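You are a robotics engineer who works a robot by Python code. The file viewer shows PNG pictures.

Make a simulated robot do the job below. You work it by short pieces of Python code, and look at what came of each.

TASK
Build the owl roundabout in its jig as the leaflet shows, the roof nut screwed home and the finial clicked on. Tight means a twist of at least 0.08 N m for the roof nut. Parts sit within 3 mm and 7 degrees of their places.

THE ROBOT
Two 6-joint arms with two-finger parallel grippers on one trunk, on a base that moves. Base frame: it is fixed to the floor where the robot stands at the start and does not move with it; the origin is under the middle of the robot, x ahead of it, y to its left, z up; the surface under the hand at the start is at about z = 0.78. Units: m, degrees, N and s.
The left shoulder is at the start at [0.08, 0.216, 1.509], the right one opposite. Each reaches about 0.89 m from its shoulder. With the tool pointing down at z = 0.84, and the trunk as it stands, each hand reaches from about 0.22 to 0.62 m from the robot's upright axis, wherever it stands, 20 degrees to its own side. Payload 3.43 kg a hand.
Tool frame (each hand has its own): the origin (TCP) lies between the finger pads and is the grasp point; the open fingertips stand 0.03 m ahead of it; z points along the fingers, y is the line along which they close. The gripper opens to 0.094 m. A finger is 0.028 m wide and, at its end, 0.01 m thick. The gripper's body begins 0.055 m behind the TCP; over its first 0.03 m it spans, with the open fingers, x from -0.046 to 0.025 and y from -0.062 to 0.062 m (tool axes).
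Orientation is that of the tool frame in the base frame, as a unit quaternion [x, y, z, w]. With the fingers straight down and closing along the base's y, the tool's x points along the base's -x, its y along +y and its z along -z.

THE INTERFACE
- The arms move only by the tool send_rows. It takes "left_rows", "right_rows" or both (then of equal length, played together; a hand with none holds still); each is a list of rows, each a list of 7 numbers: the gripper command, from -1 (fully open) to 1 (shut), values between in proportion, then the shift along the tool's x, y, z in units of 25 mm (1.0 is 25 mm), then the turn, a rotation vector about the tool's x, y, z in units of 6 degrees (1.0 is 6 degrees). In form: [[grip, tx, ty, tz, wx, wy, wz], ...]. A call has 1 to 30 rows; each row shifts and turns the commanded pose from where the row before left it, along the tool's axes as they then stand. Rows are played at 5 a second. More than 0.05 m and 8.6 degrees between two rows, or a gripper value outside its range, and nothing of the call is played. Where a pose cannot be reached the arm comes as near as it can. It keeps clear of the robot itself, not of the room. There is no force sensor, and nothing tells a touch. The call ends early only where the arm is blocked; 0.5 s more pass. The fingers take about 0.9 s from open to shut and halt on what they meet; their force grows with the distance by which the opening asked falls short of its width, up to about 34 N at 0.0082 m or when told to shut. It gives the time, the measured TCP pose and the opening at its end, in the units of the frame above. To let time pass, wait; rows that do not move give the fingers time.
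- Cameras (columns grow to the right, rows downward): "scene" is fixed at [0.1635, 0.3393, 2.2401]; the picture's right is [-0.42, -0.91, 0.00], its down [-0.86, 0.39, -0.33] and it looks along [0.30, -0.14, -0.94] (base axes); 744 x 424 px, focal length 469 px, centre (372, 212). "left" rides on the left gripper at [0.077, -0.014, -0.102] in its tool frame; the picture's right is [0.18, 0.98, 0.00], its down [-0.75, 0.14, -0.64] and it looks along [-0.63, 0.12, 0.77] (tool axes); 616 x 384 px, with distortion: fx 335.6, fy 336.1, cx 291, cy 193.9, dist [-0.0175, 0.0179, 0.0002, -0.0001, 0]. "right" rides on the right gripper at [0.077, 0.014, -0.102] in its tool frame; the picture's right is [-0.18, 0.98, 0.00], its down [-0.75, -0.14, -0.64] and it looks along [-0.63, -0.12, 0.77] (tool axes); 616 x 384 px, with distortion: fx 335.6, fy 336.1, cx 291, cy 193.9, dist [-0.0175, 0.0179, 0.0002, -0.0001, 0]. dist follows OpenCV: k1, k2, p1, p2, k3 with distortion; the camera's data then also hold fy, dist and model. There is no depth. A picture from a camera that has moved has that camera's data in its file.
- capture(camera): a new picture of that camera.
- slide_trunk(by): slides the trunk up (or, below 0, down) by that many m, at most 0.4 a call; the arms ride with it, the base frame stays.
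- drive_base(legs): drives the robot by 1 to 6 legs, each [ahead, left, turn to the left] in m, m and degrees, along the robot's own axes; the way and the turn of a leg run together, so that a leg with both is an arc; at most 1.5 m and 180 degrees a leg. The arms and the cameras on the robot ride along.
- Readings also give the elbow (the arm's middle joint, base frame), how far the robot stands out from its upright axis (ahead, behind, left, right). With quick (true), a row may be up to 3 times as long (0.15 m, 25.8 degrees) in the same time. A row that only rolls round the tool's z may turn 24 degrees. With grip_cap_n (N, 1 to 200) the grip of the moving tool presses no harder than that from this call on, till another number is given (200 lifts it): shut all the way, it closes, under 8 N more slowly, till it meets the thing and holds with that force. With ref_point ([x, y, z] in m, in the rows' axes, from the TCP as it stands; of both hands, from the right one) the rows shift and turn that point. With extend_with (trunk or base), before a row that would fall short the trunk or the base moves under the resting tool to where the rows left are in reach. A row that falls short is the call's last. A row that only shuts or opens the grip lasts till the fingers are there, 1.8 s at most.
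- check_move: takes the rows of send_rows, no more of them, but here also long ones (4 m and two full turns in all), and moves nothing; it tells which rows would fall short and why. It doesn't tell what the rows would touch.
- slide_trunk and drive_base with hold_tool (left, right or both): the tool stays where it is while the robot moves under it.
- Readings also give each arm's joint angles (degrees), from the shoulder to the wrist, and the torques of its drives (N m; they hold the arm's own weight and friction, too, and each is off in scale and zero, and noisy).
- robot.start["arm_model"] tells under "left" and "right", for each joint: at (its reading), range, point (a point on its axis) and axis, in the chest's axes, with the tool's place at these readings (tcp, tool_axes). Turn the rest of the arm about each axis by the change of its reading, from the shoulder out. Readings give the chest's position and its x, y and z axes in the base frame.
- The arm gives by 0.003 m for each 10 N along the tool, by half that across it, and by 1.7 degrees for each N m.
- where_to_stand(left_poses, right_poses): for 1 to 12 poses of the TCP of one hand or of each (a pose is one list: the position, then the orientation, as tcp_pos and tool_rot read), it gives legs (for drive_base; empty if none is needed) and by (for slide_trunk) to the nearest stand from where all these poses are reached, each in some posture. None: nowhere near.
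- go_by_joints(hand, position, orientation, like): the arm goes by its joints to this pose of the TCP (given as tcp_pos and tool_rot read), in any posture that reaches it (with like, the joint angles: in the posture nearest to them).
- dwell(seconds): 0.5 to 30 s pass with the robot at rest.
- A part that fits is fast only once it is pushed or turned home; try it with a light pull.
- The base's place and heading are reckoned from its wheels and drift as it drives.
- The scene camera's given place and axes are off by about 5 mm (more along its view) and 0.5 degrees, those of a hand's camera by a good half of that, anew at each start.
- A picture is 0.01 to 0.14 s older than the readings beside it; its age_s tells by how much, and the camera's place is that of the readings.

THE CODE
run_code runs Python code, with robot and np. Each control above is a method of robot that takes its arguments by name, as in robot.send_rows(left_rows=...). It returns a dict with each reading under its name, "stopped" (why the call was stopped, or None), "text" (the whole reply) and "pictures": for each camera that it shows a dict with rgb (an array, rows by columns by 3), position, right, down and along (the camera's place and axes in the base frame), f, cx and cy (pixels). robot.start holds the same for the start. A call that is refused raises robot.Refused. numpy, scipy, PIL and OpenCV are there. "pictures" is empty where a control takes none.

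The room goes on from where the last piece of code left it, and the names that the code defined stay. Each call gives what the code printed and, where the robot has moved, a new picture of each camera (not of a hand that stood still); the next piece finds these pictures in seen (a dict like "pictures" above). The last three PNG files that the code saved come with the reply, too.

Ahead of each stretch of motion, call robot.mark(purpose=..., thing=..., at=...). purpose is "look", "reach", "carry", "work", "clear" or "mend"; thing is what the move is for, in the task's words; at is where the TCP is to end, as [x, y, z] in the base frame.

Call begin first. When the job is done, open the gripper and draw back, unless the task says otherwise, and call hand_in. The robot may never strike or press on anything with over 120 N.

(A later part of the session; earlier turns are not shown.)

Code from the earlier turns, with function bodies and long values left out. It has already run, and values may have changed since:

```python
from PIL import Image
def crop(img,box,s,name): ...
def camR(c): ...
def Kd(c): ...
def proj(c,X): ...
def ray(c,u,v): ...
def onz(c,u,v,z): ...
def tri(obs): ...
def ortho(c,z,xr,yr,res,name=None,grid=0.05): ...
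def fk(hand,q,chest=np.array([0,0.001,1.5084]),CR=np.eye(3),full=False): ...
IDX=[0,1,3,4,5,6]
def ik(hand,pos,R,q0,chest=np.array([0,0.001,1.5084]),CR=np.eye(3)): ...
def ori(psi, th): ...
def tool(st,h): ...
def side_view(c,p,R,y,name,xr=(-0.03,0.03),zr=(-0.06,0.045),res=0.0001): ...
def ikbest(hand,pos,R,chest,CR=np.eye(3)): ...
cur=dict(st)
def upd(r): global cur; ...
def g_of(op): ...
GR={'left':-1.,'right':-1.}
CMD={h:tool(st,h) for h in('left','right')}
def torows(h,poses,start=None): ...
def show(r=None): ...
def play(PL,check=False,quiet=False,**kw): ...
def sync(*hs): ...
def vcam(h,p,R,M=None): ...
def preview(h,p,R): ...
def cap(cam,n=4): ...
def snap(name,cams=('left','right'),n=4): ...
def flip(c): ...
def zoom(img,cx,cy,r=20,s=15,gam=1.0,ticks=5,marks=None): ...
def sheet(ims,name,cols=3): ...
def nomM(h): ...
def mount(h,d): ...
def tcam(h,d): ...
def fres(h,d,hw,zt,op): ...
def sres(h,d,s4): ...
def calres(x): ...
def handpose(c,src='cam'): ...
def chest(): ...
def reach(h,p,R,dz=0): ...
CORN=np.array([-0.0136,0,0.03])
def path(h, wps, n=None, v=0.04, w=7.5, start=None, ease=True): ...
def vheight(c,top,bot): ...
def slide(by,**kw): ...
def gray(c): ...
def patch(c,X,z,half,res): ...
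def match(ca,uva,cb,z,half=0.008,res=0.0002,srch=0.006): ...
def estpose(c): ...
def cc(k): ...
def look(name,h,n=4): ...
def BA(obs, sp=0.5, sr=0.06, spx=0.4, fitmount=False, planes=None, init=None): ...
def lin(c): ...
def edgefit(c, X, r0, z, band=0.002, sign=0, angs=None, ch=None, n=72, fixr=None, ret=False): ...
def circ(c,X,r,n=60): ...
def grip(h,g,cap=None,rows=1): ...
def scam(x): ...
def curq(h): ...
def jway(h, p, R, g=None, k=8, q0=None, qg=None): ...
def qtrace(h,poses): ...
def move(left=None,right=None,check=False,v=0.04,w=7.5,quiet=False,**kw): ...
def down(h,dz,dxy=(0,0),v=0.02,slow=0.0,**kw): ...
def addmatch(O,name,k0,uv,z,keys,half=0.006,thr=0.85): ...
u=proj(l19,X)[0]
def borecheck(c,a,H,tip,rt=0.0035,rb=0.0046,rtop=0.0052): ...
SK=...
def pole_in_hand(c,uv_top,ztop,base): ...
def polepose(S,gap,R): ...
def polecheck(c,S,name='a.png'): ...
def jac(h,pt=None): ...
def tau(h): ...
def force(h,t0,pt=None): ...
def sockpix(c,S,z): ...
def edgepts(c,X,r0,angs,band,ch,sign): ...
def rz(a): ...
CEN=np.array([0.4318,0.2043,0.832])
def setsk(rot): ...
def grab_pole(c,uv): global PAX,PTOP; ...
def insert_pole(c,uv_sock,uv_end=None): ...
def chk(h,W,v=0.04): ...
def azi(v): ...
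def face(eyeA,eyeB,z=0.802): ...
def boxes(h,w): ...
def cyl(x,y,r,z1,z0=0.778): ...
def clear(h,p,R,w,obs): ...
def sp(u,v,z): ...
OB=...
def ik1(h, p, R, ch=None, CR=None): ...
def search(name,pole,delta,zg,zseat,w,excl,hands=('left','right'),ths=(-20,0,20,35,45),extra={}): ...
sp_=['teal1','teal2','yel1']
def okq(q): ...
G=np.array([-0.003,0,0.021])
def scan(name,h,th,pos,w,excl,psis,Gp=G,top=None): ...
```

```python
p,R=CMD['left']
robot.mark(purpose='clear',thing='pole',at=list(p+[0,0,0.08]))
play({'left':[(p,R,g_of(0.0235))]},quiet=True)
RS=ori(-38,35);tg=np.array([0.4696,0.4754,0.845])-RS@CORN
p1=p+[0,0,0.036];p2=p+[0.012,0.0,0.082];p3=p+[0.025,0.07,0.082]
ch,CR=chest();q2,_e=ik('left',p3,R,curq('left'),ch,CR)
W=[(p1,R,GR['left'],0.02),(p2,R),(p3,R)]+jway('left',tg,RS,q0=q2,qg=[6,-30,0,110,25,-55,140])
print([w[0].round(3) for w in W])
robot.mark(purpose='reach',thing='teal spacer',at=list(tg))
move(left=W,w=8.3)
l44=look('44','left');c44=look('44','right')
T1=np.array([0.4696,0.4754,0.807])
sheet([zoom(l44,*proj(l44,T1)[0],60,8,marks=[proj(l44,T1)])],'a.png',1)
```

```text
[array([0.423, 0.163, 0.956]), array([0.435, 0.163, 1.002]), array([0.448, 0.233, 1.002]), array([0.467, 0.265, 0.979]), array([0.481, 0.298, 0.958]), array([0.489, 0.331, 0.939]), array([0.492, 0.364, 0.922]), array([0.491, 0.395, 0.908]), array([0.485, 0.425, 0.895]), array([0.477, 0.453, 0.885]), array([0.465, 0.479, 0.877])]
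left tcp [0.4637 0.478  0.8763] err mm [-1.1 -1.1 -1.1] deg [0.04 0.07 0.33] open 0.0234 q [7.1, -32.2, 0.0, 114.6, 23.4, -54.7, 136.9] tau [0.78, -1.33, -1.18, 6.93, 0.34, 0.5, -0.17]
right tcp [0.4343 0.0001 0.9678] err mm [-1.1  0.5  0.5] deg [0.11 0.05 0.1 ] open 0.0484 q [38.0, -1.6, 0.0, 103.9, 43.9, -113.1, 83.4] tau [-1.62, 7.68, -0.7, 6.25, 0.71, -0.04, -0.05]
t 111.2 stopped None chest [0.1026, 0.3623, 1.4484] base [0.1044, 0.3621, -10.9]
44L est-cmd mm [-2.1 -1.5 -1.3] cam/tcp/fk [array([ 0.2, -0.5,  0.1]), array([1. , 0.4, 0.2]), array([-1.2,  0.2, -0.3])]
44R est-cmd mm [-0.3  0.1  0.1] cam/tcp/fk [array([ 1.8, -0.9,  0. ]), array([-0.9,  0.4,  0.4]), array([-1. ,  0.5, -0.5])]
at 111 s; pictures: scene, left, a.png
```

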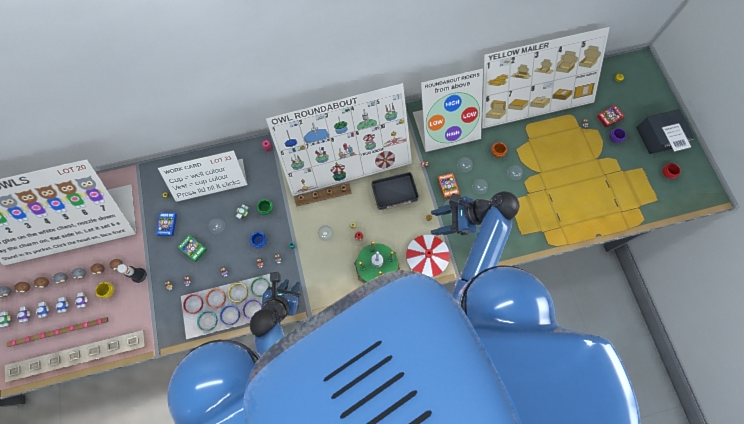

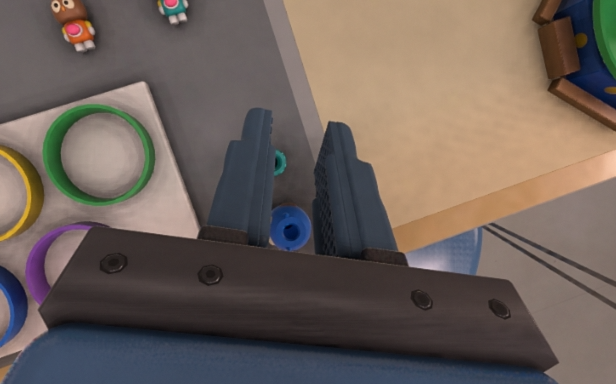

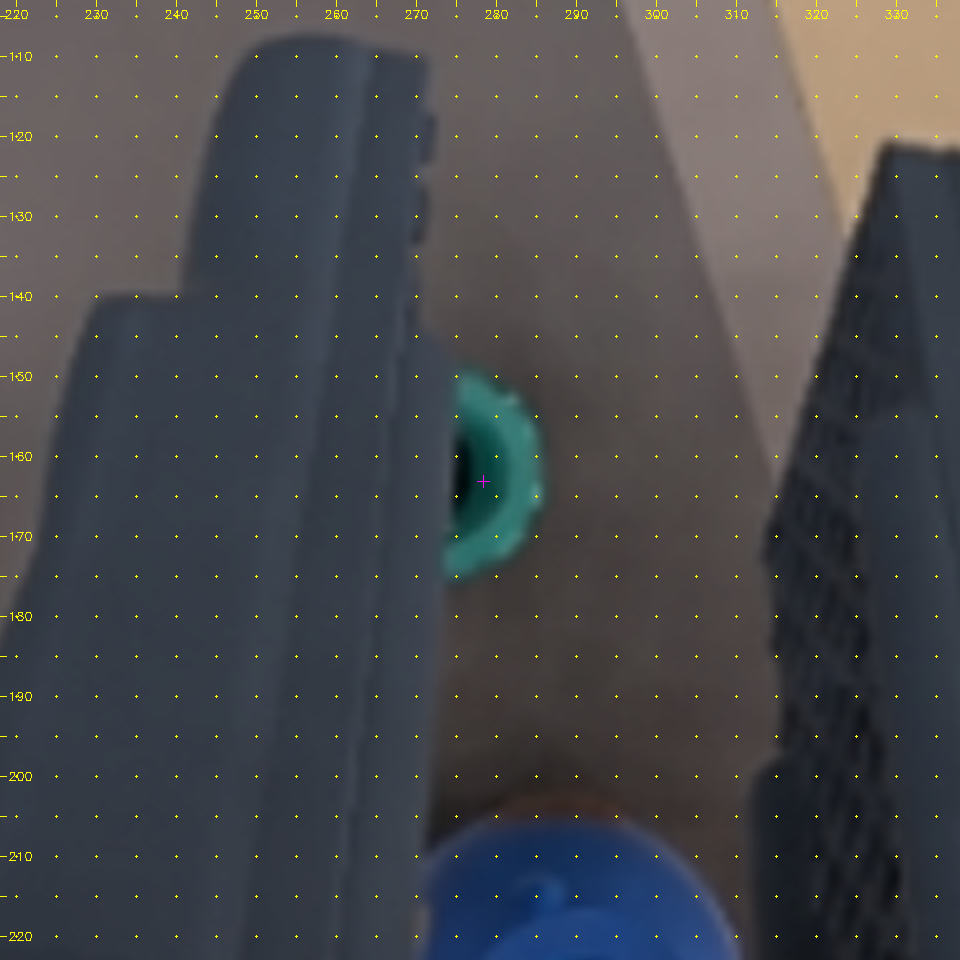

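```python
T1=onz(l44,272.7,162.2,0.807);print(T1,'blue',onz(l44,291,232.5,0.8126))
tg=np.r_[T1[:2],0.794]-RS@CORN
robot.mark(purpose='reach',thing='teal spacer',at=list(tg))
move(left=[(tg+[0,0,0.025],RS),(tg,RS,GR['left'],0.012)],v=0.02)
l45=look('45','left')
sheet([zoom(l45,*proj(l45,T1)[0],40,10,marks=[circ(l45,T1,0.0077)]),zoom(l44,291,228,40,10,gam=0.7),zoom(l45,310,235,40,10,gam=0.7)],'a.png',3)
```

```text
[0.4717 0.478  0.807 ] blue [0.431  0.4887 0.8126]
left tcp [0.4672 0.4833 0.8261] err mm [ 0.3  1.5 -0.3] deg [ 0.06 -0.09  0.1 ] open 0.0234 q [9.2, -29.1, 0.0, 103.6, 27.0, -48.5, 130.1] tau [0.52, -0.28, -1.08, 6.21, 0.47, 0.65, -0.16]
right tcp [0.4345 0.     0.9677] err mm [-0.7  0.3  0.3] deg [-0.05 -0.04 -0.07] open 0.0484 q [38.0, -1.6, 0.0, 103.9, 43.9, -113.1, 83.4] tau [-1.31, 8.22, -0.55, 6.63, 0.77, -0.03, -0.1]
t 112.6 stopped None chest [0.1029, 0.3623, 1.4484] base [0.1044, 0.3621, -10.9]
45L est-cmd mm [-0.1  1.5 -0.8] cam/tcp/fk [array([ 0.6, -0.2, -0.3]), array([0.4, 0. , 0.6]), array([-1. ,  0.1, -0.2])]
at 113 s; pictures: scene, left
```

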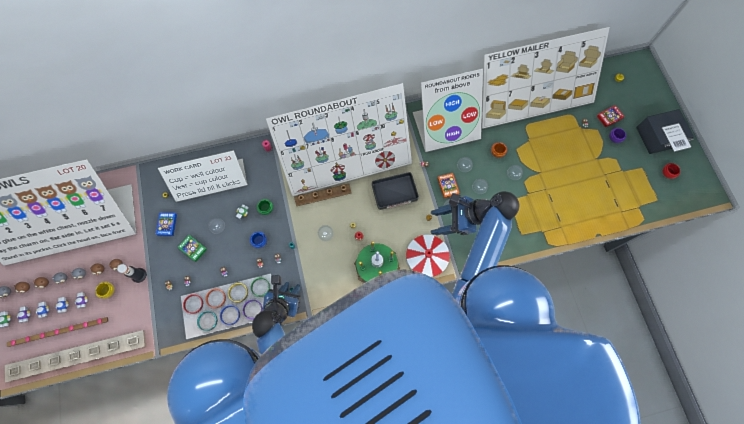

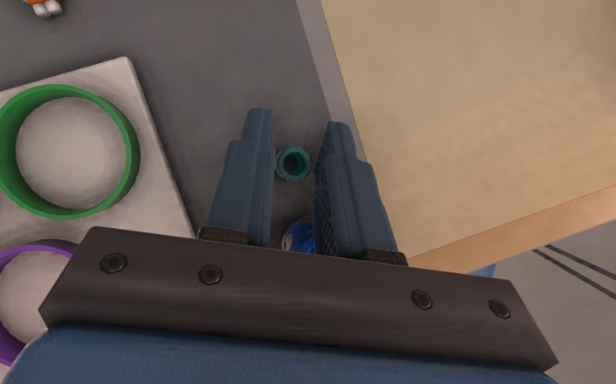

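```python
def inhand(c,uv,z,r=None,**kw):
    X=onz(c,*uv,z)
    if r:
        X2,rr,e=edgefit(c,X,r,z,**kw);print('fit',(X2-X)*1000,rr,e);X=X2
    t=c['R'].T@(X-c['p']);print('in hand',t);return t
t45=inhand(l45,(293.3,163.5),0.807)
grip('left',1.0,cap=8);l46=look('46','left')
assert 0.011<cur['left_opening']<0.018
HS=t45*[1,0,1];HT=0.029
R=ori(-90,35);p0,R0_=CMD['left'];ZP=0.909
tg=np.r_[SK['N'][:2],ZP+HT+0.009]-R@HS
robot.mark(purpose='carry',thing='teal spacer',at=list(tg))
move(left=[(p0+[0,0,0.04],R0_,1,0.025),(p0+[-0.025,-0.06,0.125],ori(-55,35)),(tg+[-0.004,0.05,0.012],R),(tg+[0,0.008,0.004],R,1,0.025),(tg,R,1,0.008)])
l47=look('47','left');a=l47['p']+l47['R']@HS;print(a)
def bore2(c,a,H,tip,rout=0.0077,name='a.png'):
    u=proj(c,a)[0]-[2,0]
    sheet([zoom(c,*u,26,15,gam=0.6,marks=[circ(c,a,rout),circ(c,a-[0,0,H-0.001],0.0044),circ(c,np.r_[a[:2],tip[2]-0.001],0.0038)]),zoom(c,*u,26,15,gam=0.6)],name,2)
    print('axis at tip height px',proj(c,np.r_[a[:2],tip[2]]))
bore2(l47,a,HT,np.r_[SK['N'][:2],ZP])
```

```text
in hand [-0.0044  0.0005  0.0195]
left tcp [0.4675 0.4831 0.8266] err mm [ 0.7 -0.2  1.1] deg [-0.01 -0.13  0.03] open 0.015 q [9.2, -29.0, 0.0, 103.7, 27.0, -48.5, 130.2] tau [1.37, -1.03, -0.77, 6.02, 0.3, 0.37, -0.15]
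right tcp [0.4344 0.     0.9677] err mm [-0.8  0.3  0.3] deg [-0.05 -0.04 -0.07] open 0.0484 q [38.0, -1.6, 0.0, 103.9, 43.9, -113.1, 83.4] tau [-1.13, 7.6, -0.34, 6.85, 0.78, -0.11, -0.09]
t 113.7 stopped None chest [0.1028, 0.3623, 1.4484] base [0.1044, 0.3621, -10.9]
46L est-cmd mm [ 0.9 -0.2  0.8] cam/tcp/fk [array([ 0.7, -0.4, -0.3]), array([-0.3,  0.1,  0.2]), array([-0.4,  0.3,  0. ])]
left tcp [0.3861 0.219  0.9657] err mm [-1.2 -0.4  0.2] deg [-0.15  0.03 -0.18] open 0.015 q [-42.9, -12.2, 0.0, 117.4, 20.6, -76.7, 143.8] tau [1.13, 4.74, -0.84, 6.82, 0.45, 0.72, -0.16]
right tcp [0.4345 0.     0.9677] err mm [-0.7  0.3  0.3] deg [-0.05 -0.04 -0.07] open 0.0484 q [38.0, -1.6, 0.0, 103.9, 43.9, -113.1, 83.4] tau [-1.28, 8.53, -0.49, 6.72, 0.83, 0.03, -0.1]
t 116.6 stopped None chest [0.1029, 0.3622, 1.4484] base [0.1044, 0.3621, -10.9]
47L est-cmd mm [-1.8 -0.3  0.4] cam/tcp/fk [array([ 0.5, -0.6, -0.2]), array([ 0.5, -0.1, -0.2]), array([-1. ,  0.7,  0.4])]
[0.3855 0.2115 0.9474]
axis at tip height px [[284.5652 162.6945]]
at 117 s; pictures: scene, left, a.png
```

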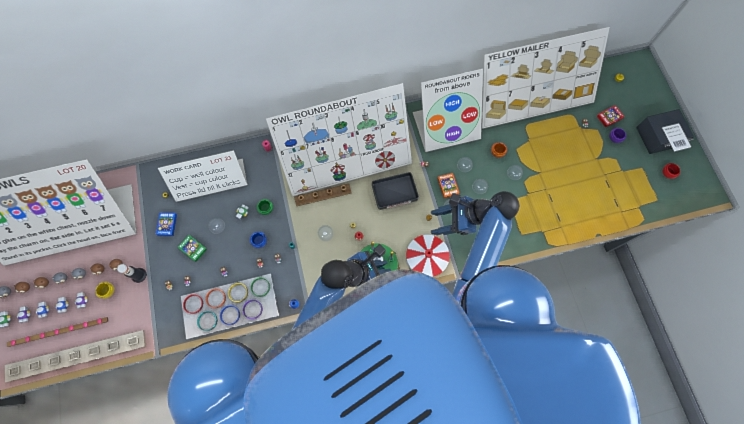

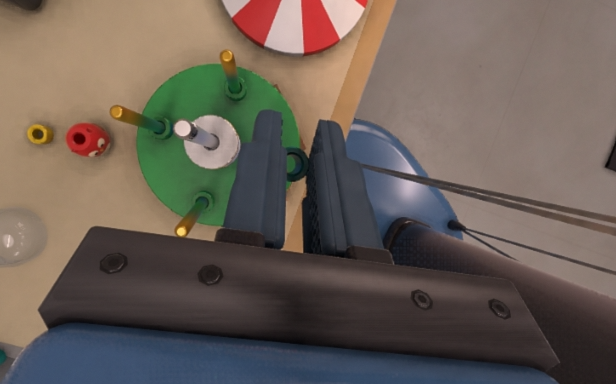

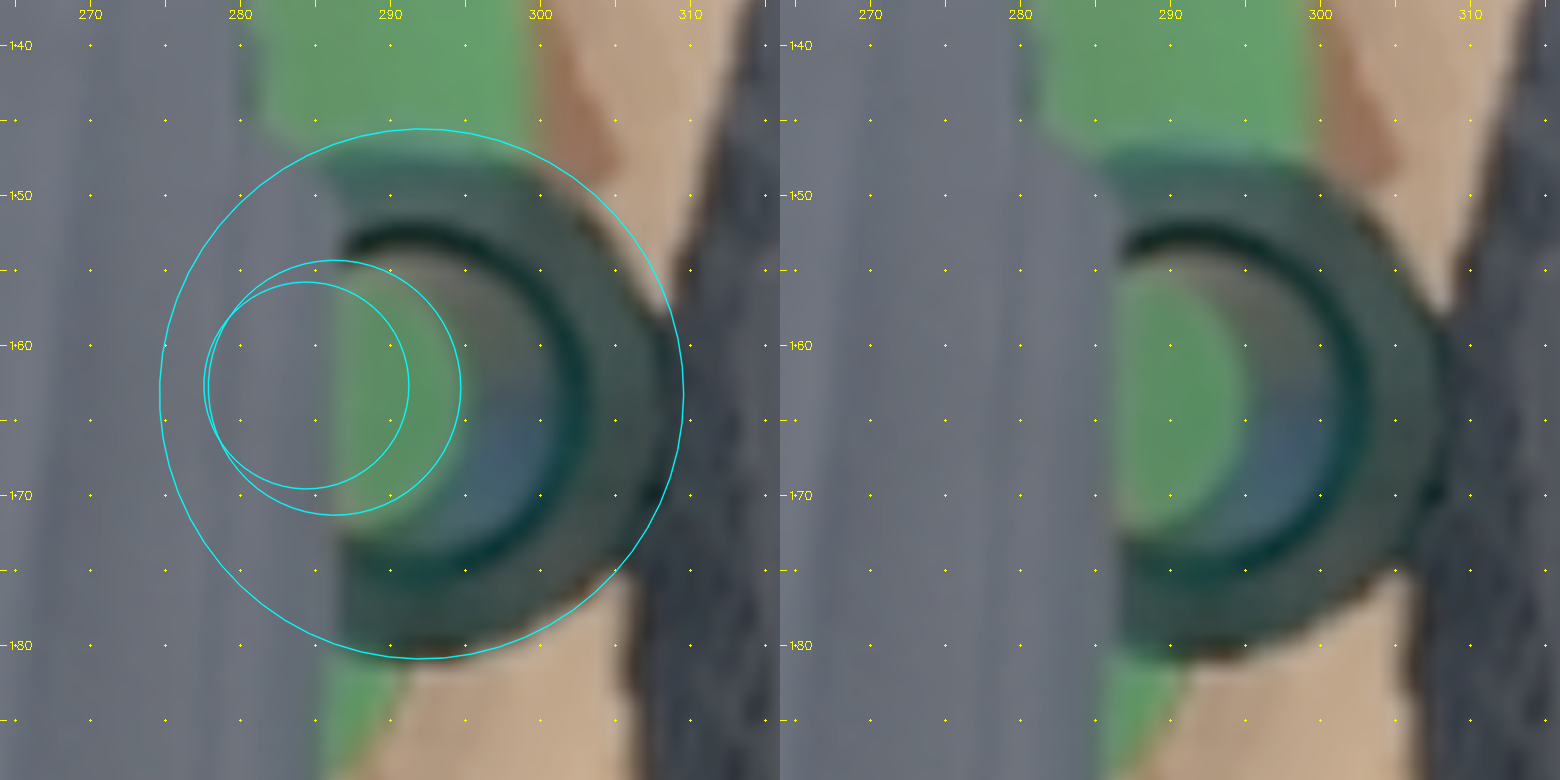

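```python
c47=look('47','right');l43=cc('43L')
sheet([zoom(l47,u,v,14,14) for u,v in[(117,112),(226,57),(181,231),(183,128),(162,127),(235,90),(203,201)]]+[zoom(l43,408,27,28,7),zoom(l43,588,98,28,7),zoom(c47,105,20,28,7),zoom(c47,125,30,14,14),zoom(c47,190,47,14,14)],'a.png',4)
```

```text
47R est-cmd mm [ 0.2 -0.  -0.1] cam/tcp/fk [array([ 1.9, -0.9,  0. ]), array([-0.9,  0.4,  0.4]), array([-1. ,  0.5, -0.5])]
at 117 s; pictures: a.png
```

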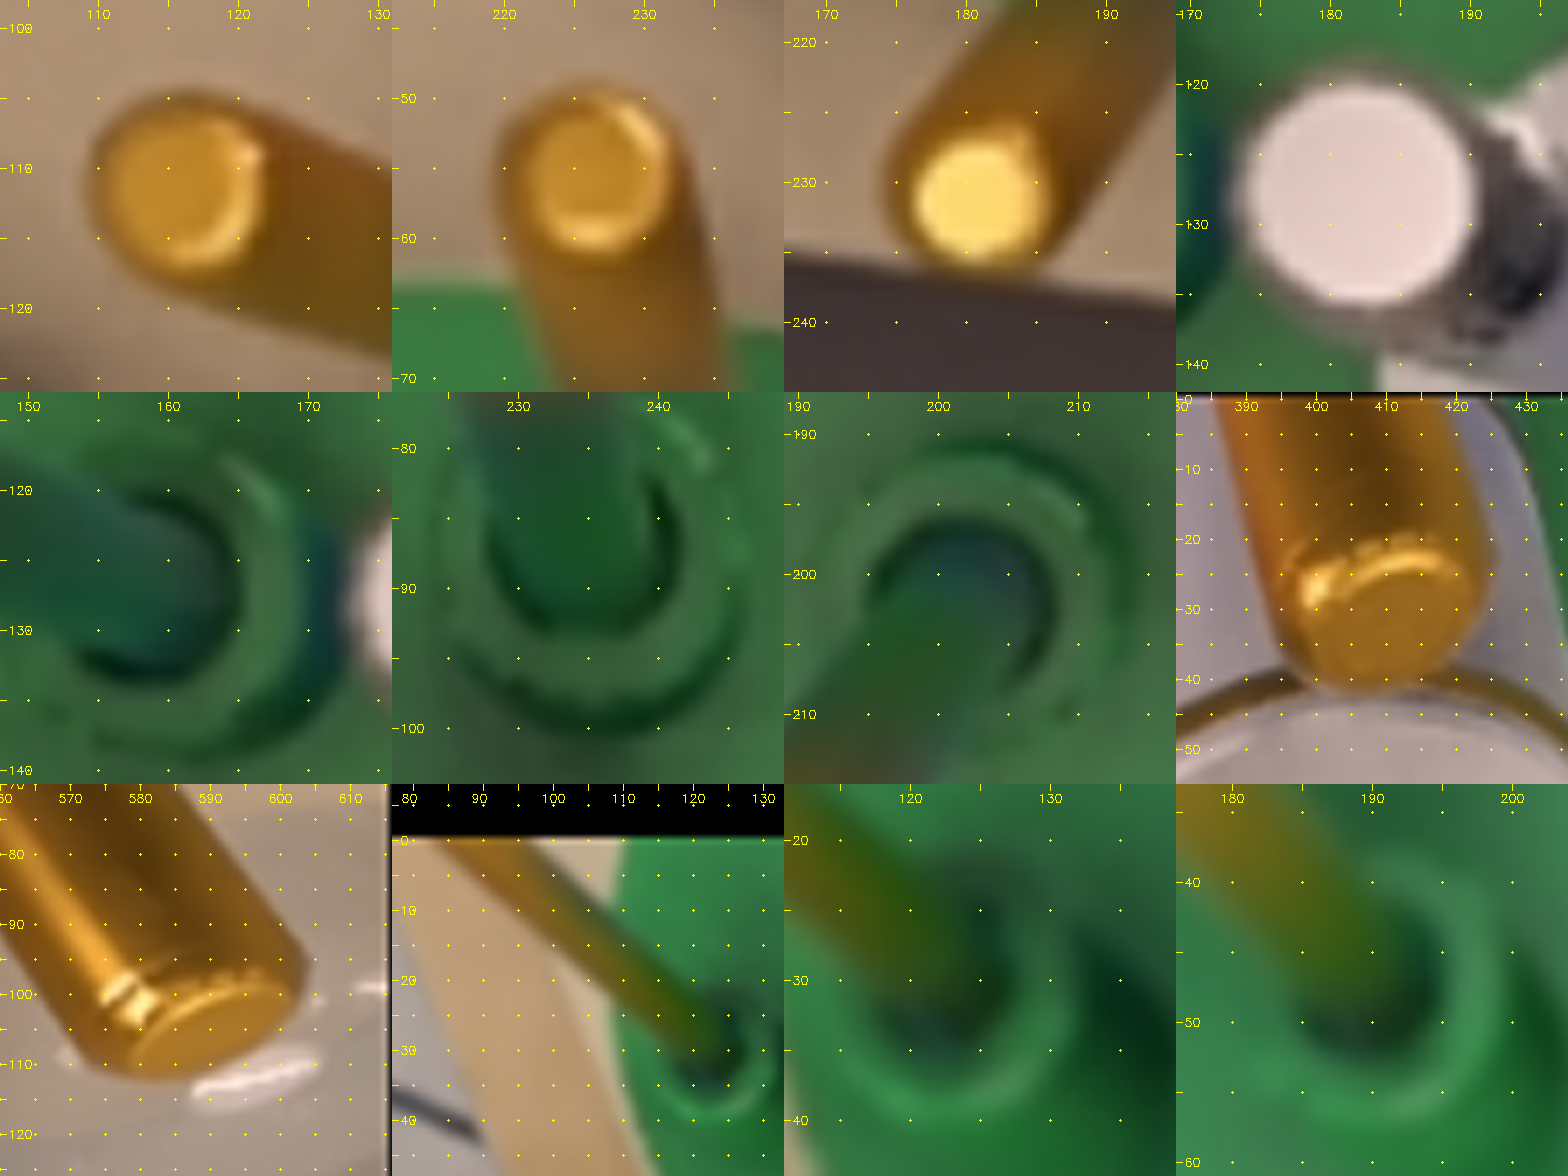

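```python
print('shaft',onz(l47,182.3,127.5,0.9595))
TOP={}
for n,t,s_ in(('F',(115,111.5),(158.3,127)),('R',(225.8,55.5),(234.8,86.6)),('L',(180.8,231.5),(201.8,202.6))):
    TOP[n]=onz(l47,*t,0.909);SK[n]=onz(l47,*s_,0.832);print(n,TOP[n],SK[n],(TOP[n]-SK[n])*1000,azi(SK[n]-CEN))
print('L tri',tri([(l47,180.8,231.5),(l43,590.5,104.5)]))
SN=onz(c47,122.3,30.3,0.832);print('N socket',SN,'R socket by right',onz(c47,190,48,0.832))
for z in(0.907,0.909,0.911): print('N top by 43L',onz(l43,409.5,32.8,z),proj(l47,onz(l43,409.5,32.8,z)))
n=np.cross(ray(c47,91,0),ray(c47,116.5,24.5));print('plane dist',(onz(l43,409.5,32.8,0.909)-c47['position'])@n/np.linalg.norm(n),n/np.linalg.norm(n))
```

```text
shaft [0.4311 0.2046 0.9595]
F [0.4766 0.1992 0.909 ] [0.4762 0.1995 0.832 ] [ 0.4597 -0.3875 77.    ] -6.116792624899908
R [0.4249 0.1609 0.909 ] [0.4248 0.1605 0.832 ] [ 0.0731  0.3656 77.    ] -99.02092927011219
L [0.4358 0.2572 0.909 ] [0.4373 0.2511 0.832 ] [-1.4381  6.0417 77.    ] 83.34152357372193
L tri (array([0.4358, 0.257 , 0.9094]), [array([-0. , -0.1]), array([ 0.4, -0.1])])
N socket [0.3863 0.2111 0.832 ] R socket by right [0.4254 0.1591 0.832 ]
N top by 43L [0.3894 0.2164 0.907 ] [[276.0163 170.3239]]
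N top by 43L [0.388  0.2165 0.909 ] [[278.8016 171.1082]]
N top by 43L [0.3865 0.2167 0.911 ] [[281.6414 171.9078]]
plane dist 0.001751061451041805 [-0.9813 -0.1843  0.0546]
at 117 s; pictures: none, as the robot has not moved
```

```python
TOP['N']=np.array([0.3883,0.2165,0.909])
R=l47['R'];tg=TOP['N']+[0,0,HT+0.0045]-R@HS
robot.mark(purpose='carry',thing='teal spacer',at=list(tg))
move(left=[(tg,R)],v=0.004,quiet=True)
l48=look('48','left');a=l48['p']+l48['R']@HS;print(a);bore2(l48,a,HT,TOP['N'])
```

```text
48L est-cmd mm [ 0.9  1.7 -0.3] cam/tcp/fk [array([ 0.9, -2.2,  0.6]), array([ 0.5,  1.6, -0.1]), array([-1.4,  0.7, -0.4])]
[0.3891 0.2182 0.9422]
axis at tip height px [[285.3277 162.8451]]
at 117 s; pictures: scene, left, a.png
```

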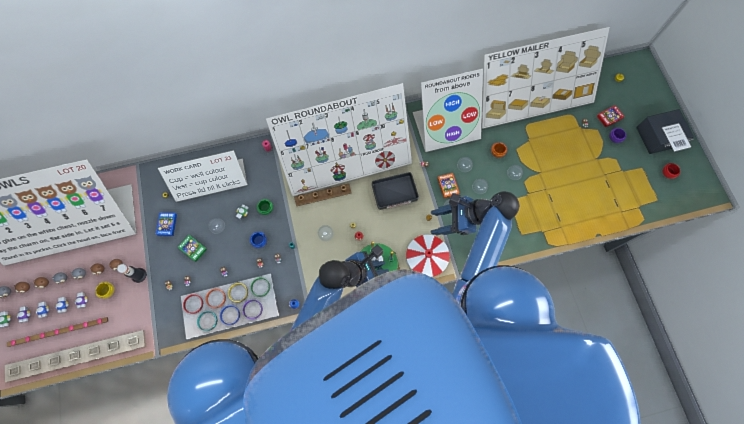

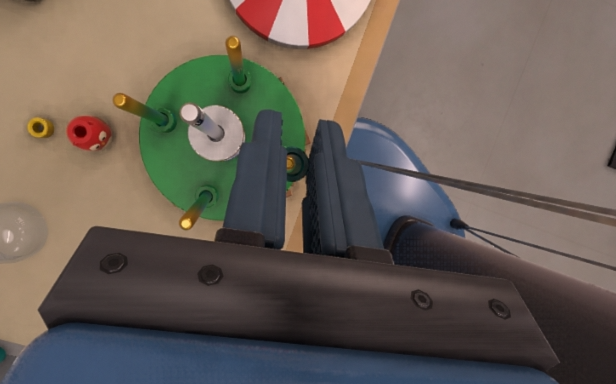

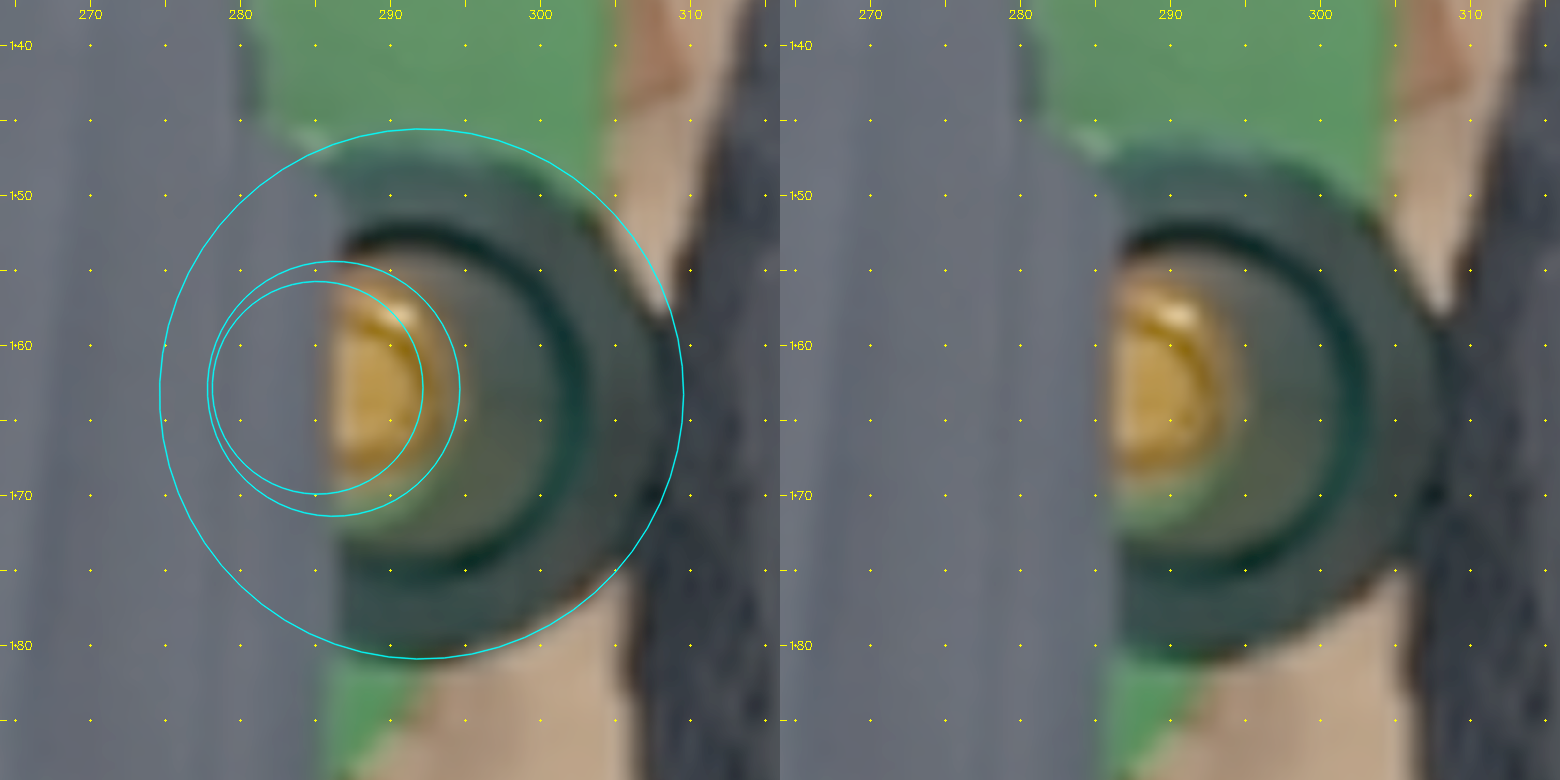

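```python
import inspect
show()
print(HS,HT)
c=look('49','left')
print(c.keys())
```

```text
left tcp [0.3897 0.2274 0.9606] err mm [ 0.5  1.6 -0.1] deg [ 0.06  0.03 -0.07] open 0.015 q [-41.5, -12.9, 0.0, 116.9, 21.4, -76.0, 142.0] tau [1.14, 5.19, -0.71, 6.82, 0.52, 0.74, -0.19]
right tcp [0.4345 0.0001 0.9677] err mm [-0.9  0.5  0.4] deg [-0.02 -0.03 -0.03] open 0.0484 q [38.0, -1.6, 0.0, 103.9, 43.9, -113.1, 83.4] tau [-1.19, 8.23, -0.4, 6.74, 0.73, -0.08, -0.06]
t 117.3 stopped None chest [0.1029, 0.3624, 1.4484] base [0.1044, 0.3621, -10.9]
[-0.0044  0.      0.0195] 0.029
49L est-cmd mm [0. 0. 0.] cam/tcp/fk [array([ 0.9, -2.2,  0.6]), array([ 0.5,  1.6, -0.1]), array([-1.4,  0.7, -0.4])]
dict_keys(['position', 'right', 'down', 'along', 'f', 'cx', 'cy', 'fy', 'dist', 'model', 'age_s', 'rgb', 'p', 'R', 'cam'])
at 117 s; pictures: none, as the robot has not moved
```

```python
a=c['p']+c['R']@HS
print(a)
tip=np.r_[TOP['N'][:2],0.909]
bore2(c,a,HT,tip)
Image.fromarray(c['rgb']).resize((1232,768),Image.BICUBIC).save('b.png')
print(TOP,SK)
```

```text
[0.3891 0.2182 0.9422]
axis at tip height px [[285.3277 162.8451]]
{'F': array([0.4766, 0.1992, 0.909 ]), 'R': array([0.4249, 0.1609, 0.909 ]), 'L': array([0.4358, 0.2572, 0.909 ]), 'N': array([0.3883, 0.2165, 0.909 ])} {'F': array([0.4762, 0.1995, 0.832 ]), 'L': array([0.4373, 0.2511, 0.832 ]), 'N': array([0.3873, 0.2118, 0.832 ]), 'R': array([0.4248, 0.1605, 0.832 ])}
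at 117 s; pictures: a.png, b.png
```

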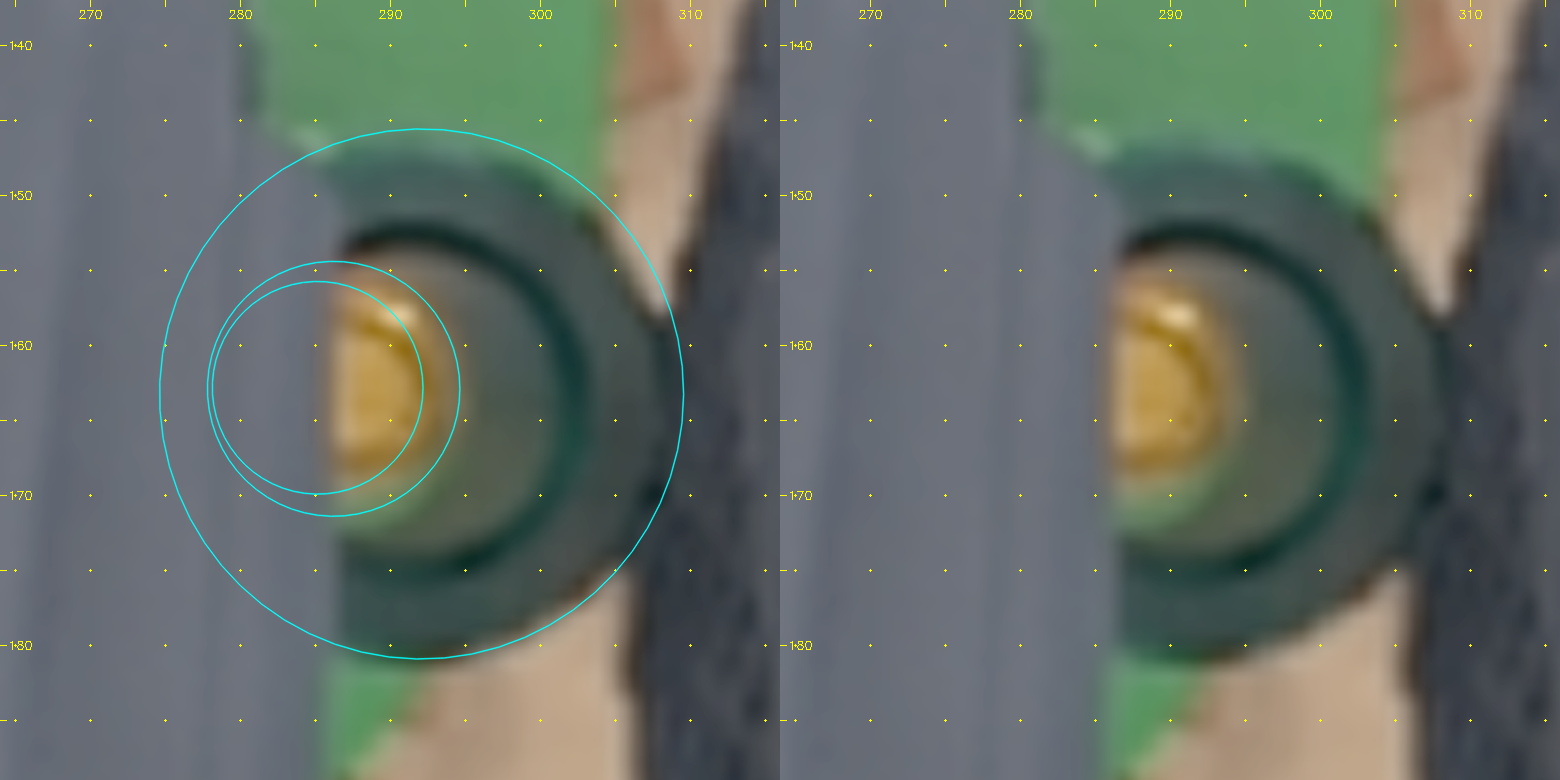

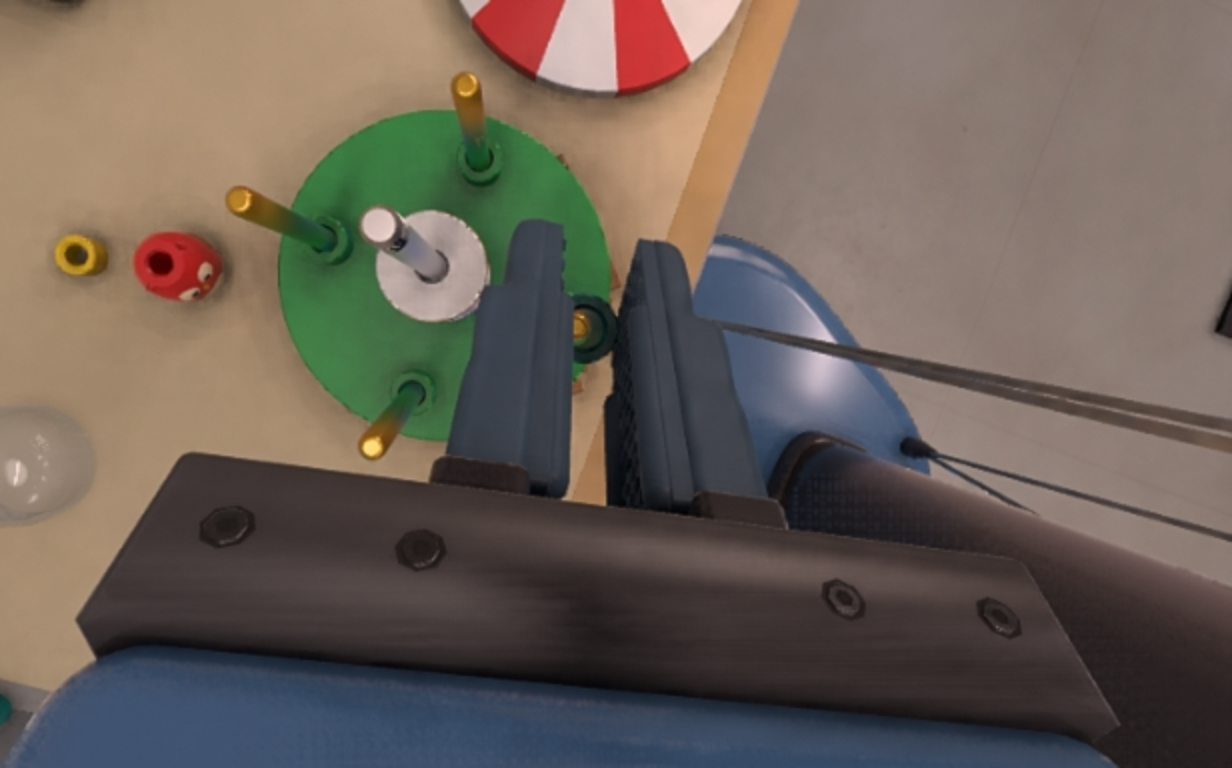

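```python
p,R=CMD['left']
robot.mark(purpose='carry',thing='teal spacer',at=list(p+[-0.002,-0.005,-0.072]))
t0=tau('left')
move(left=[(p+[-0.0007,0,-0.002],R,GR['left'],0.005),(p+[-0.0007,0,-0.014],R,GR['left'],0.01),(p+[-0.001,-0.001,-0.024],R,GR['left'],0.02)])
c=look('50','left')
a=c['p']+c['R']@HS
print(a,force('left',t0,a))
bore2(c,a,HT,tip)
```

```text
left tcp [0.3877 0.2241 0.9355] err mm [-0.5 -0.7 -1.2] deg [ 0.06  0.03 -0.07] open 0.015 q [-41.9, -13.0, 0.0, 112.7, 21.7, -71.9, 140.8] tau [0.47, 5.13, -1.01, 6.77, 0.45, 0.78, -0.21]
right tcp [0.4345 0.     0.9677] err mm [-0.9  0.4  0.4] deg [-0.02 -0.03 -0.03] open 0.0484 q [38.0, -1.6, 0.0, 103.9, 43.9, -113.1, 83.4] tau [-1.47, 7.99, -0.63, 6.58, 0.74, -0.05, -0.06]
t 118.5 stopped None chest [0.103, 0.3622, 1.4484] base [0.1044, 0.3621, -10.9]
50L est-cmd mm [-0.  -1.2 -0.4] cam/tcp/fk [array([ 1.5, -0.8,  0.7]), array([-0.5,  0.4, -0.8]), array([-1.1,  0.4,  0.1])]
[0.3881 0.216  0.9178] ('hand pushes with', array([-0.2, -1. , -0.7]), 'z only', np.float64(-0.0))
axis at tip height px [[290.0781 163.1843]]
at 118 s; pictures: scene, left, a.png
```

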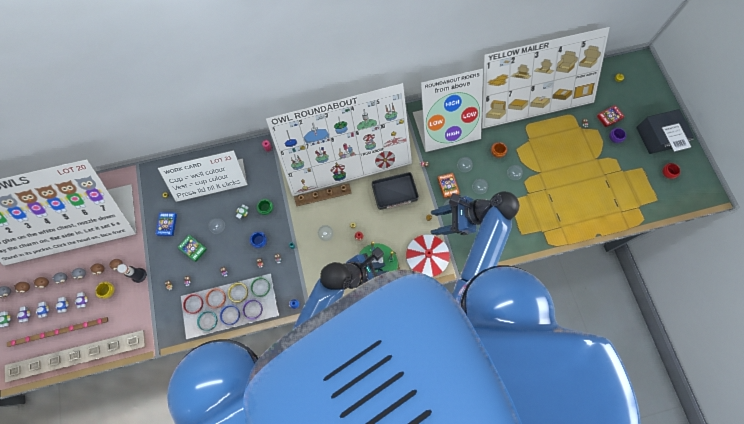

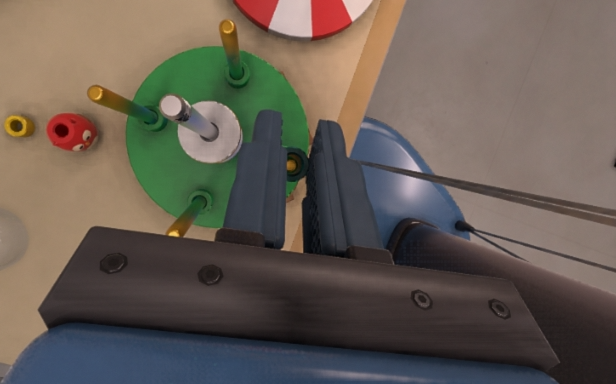

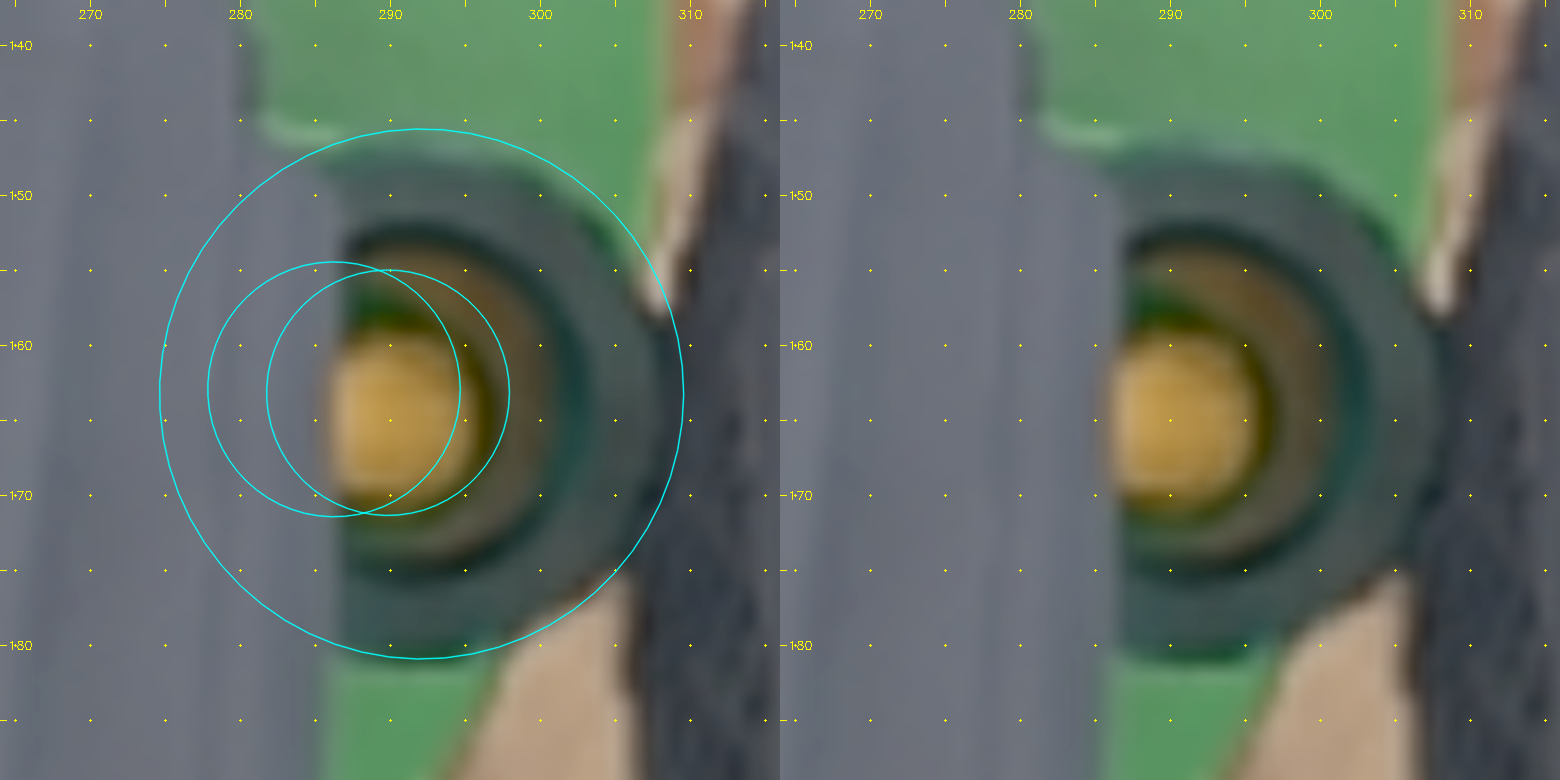

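```python
p,R=CMD['left']
pe=np.array([0.3870,0.2135,0.866])-R@HS
robot.mark(purpose='carry',thing='teal spacer',at=list(pe))
move(left=[(pe,R)],v=0.025)
c=look('51','left')
a=c['p']+c['R']@HS
print(a,force('left',t0,a))
Image.fromarray(c['rgb'][60:300,140:420]).resize((1120,960),Image.BICUBIC).save('b.png')
```

```text
left tcp [0.3881 0.2239 0.8844] err mm [ 1.1  2.7 -0.1] deg [ 0.01 -0.02 -0.01] open 0.015 q [-42.1, -12.5, 0.0, 102.9, 23.1, -63.1, 137.1] tau [1.71, 4.99, -0.87, 6.81, 0.43, 0.62, -0.26]
right tcp [0.4345 0.     0.9677] err mm [-0.9  0.4  0.4] deg [-0.02 -0.03 -0.03] open 0.0484 q [38.0, -1.6, 0.0, 103.9, 43.9, -113.1, 83.4] tau [-1.36, 7.91, -1.08, 6.55, 0.78, 0.0, -0.08]
t 119.6 stopped None chest [0.1029, 0.3623, 1.4484] base [0.1044, 0.3621, -10.9]
51L est-cmd mm [0.9 1.  0.1] cam/tcp/fk [array([ 0.2, -1.5,  0.4]), array([ 0.2,  1.8, -0.2]), array([-0.4, -0.3, -0.2])]
[0.3879 0.2145 0.8661] ('hand pushes with', array([0.3, 1.7, 1. ]), 'z only', np.float64(-0.2))
at 120 s; pictures: scene, left, b.png
```

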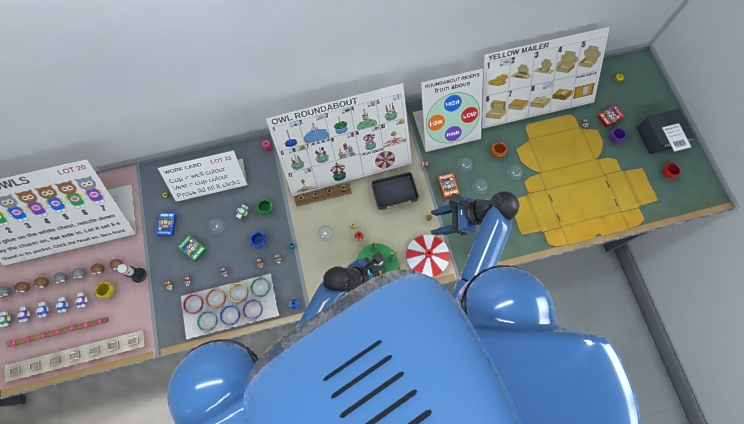

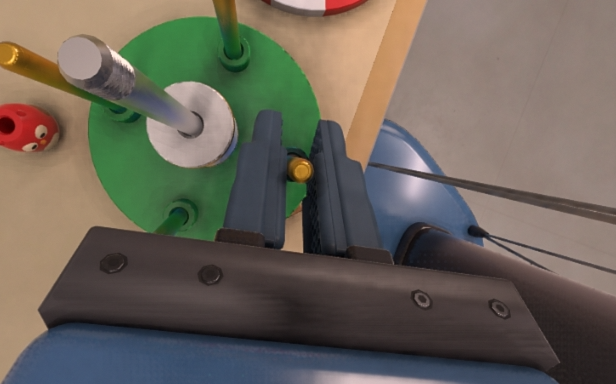

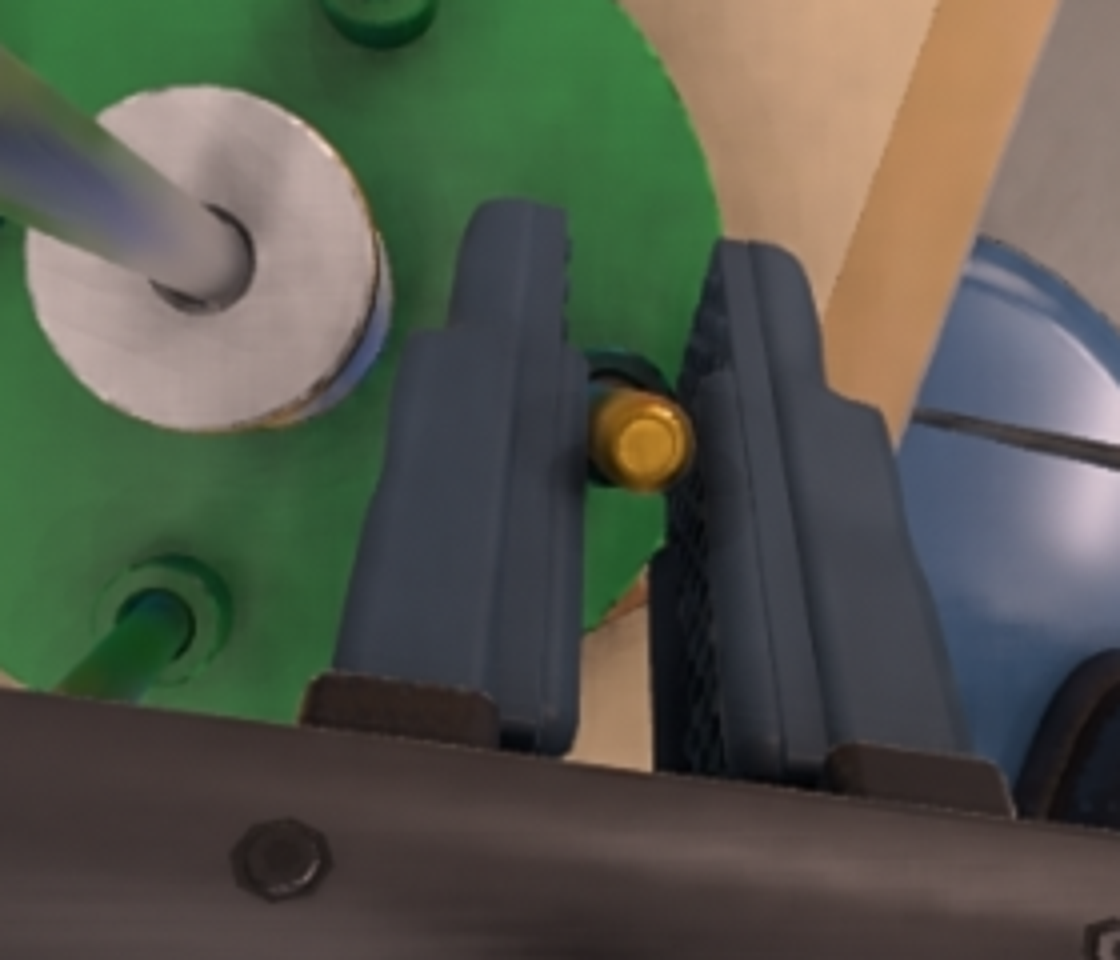

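```python
p,R=CMD['left']
robot.mark(purpose='clear',thing='teal spacer',at=list(p+[0,0.01,0.085]))
grip('left',g_of(0.022))
move(left=[(p+[0,0.002,0.03],R,GR['left'],0.03),(p+[0,0.012,0.085],R,GR['left'],0.05)],quiet=True)
c1=look('52','left')
T2=np.array([0.6047,0.4229,0.807])
R2=ori(-105,35)
ph=T2-R2@HS+[0,0,0.035]
robot.mark(purpose='reach',thing='teal spacer',at=list(ph))
move(left=[(np.array([0.43,0.30,0.97]),ori(-94,35),g_of(0.032)),(ph+[-0.03,-0.02,0.05],R2),(ph,R2)],v=0.1)
c=look('53','left')
u=proj(c,T2)[0];print(u)
sheet([zoom(c,*u,30,12,gam=0.7,marks=[circ(c,T2,0.0077)]),zoom(c1,*proj(c1,[0.387,0.213,0.88])[0],30,12,gam=0.7)],'a.png',2)
Image.fromarray(c1['rgb']).resize((1232,768),Image.BICUBIC).save('b.png')
```

```text
left tcp [0.3882 0.224  0.8842] err mm [ 0.3  1.9 -0.4] deg [0.03 0.02 0.15] open 0.0219 q [-42.1, -12.5, 0.0, 102.9, 23.1, -63.1, 137.1] tau [1.41, 5.54, -0.64, 6.94, 0.46, 0.59, -0.2]
right tcp [0.4345 0.     0.9677] err mm [-0.9  0.4  0.4] deg [-0.02 -0.03 -0.03] open 0.0484 q [38.0, -1.6, 0.0, 103.9, 43.9, -113.1, 83.4] tau [-1.69, 7.95, -0.19, 6.27, 0.7, -0.05, -0.1]
t 120.4 stopped None chest [0.1029, 0.3623, 1.4484] base [0.1044, 0.3621, -10.9]
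52L est-cmd mm [-2.   2.2 -1.5] cam/tcp/fk [array([-0.2, -1.2, -0.4]), array([0.7, 0.5, 0.5]), array([-0.5,  0.8, -0.1])]
Traceback (most recent call last):
  File "code91", line 10, in <module>
    move(left=[(np.array([0.43,0.30,0.97]),ori(-94,35),g_of(0.032)),(ph+[-0.03,-0.02,0.05],R2),(ph,R2)],v=0.1)
    ~~~~^^^^^^^^^^^^^^^^^^^^^^^^^^^^^^^^^^^^^^^^^^^^^^^^^^^^^^^^^^^^^^^^^^^^^^^^^^^^^^^^^^^^^^^^^^^^^^^^^^^^^^
  File "code30", line 29, in move
    return play(PL,quiet=quiet,**kw)
  File "code6", line 46, in play
    r=upd(robot.send_rows(**rows,**kw))
          ~~~~~~~~~~~~~~~^^^^^^^^^^^^^
Refused: row 2 steps farther than a row can; nothing moved
at 122 s; pictures: scene, left
```

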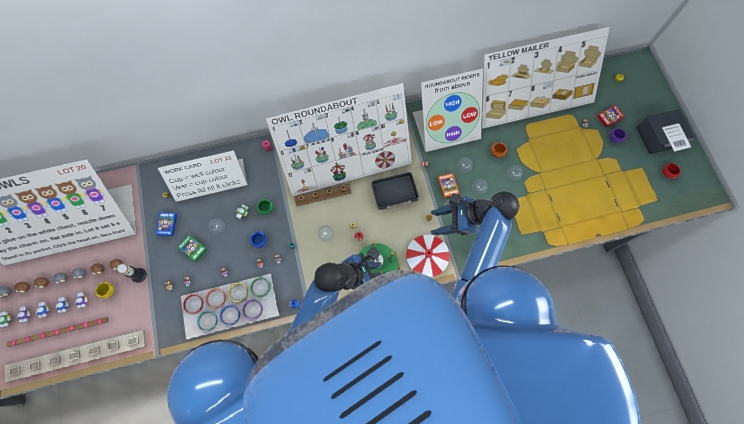

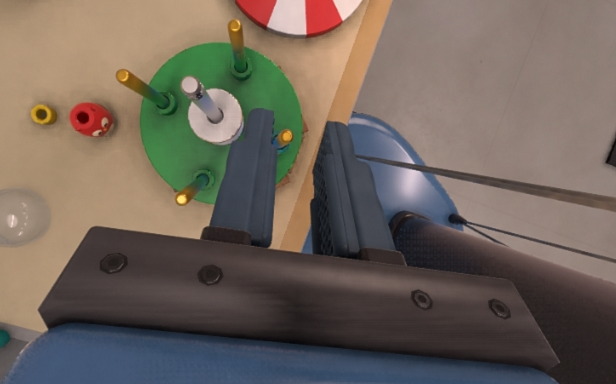

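```python
move(left=[(np.array([0.43,0.30,0.97]),ori(-94,35),g_of(0.032)),(ph+[-0.03,-0.02,0.05],R2),(ph,R2,g_of(0.032),0.025)],v=0.04)
c=look('53','left')
u=proj(c,T2)[0];print(u)
sheet([zoom(c,*u,30,12,gam=0.7,marks=[circ(c,T2,0.0077)]),zoom(c1,*proj(c1,[0.387,0.213,0.88])[0],30,12,gam=0.7)],'a.png',2)
Image.fromarray(c1['rgb']).resize((1232,768),Image.BICUBIC).save('b.png')
```

```text
left tcp [0.6085 0.426  0.8602] err mm [ 1.8 -4.2 -0.3] deg [-0.19  0.22 -0.06] open 0.032 q [8.1, 11.2, 0.0, 72.5, 34.2, -92.1, 76.1] tau [0.73, 12.0, -0.84, 6.47, 0.71, -0.24, -0.19]
right tcp [0.4349 0.0001 0.9676] err mm [-0.5  0.5  0.3] deg [-0.02 -0.03 -0.03] open 0.0484 q [38.0, -1.6, 0.0, 103.9, 43.9, -113.1, 83.4] tau [-1.52, 8.15, -0.28, 6.28, 0.7, -0.04, -0.07]
t 124.2 stopped None chest [0.1034, 0.3624, 1.4484] base [0.1044, 0.3621, -10.9]
53L est-cmd mm [ 1.8 -4.3  0.2] cam/tcp/fk [array([ 0.3, -1. ,  0.4]), array([ 0.1,  0.1, -0.6]), array([-0.3,  0.9,  0.1])]
[288.8288 170.64  ]
at 124 s; pictures: scene, left, a.png, b.png
```

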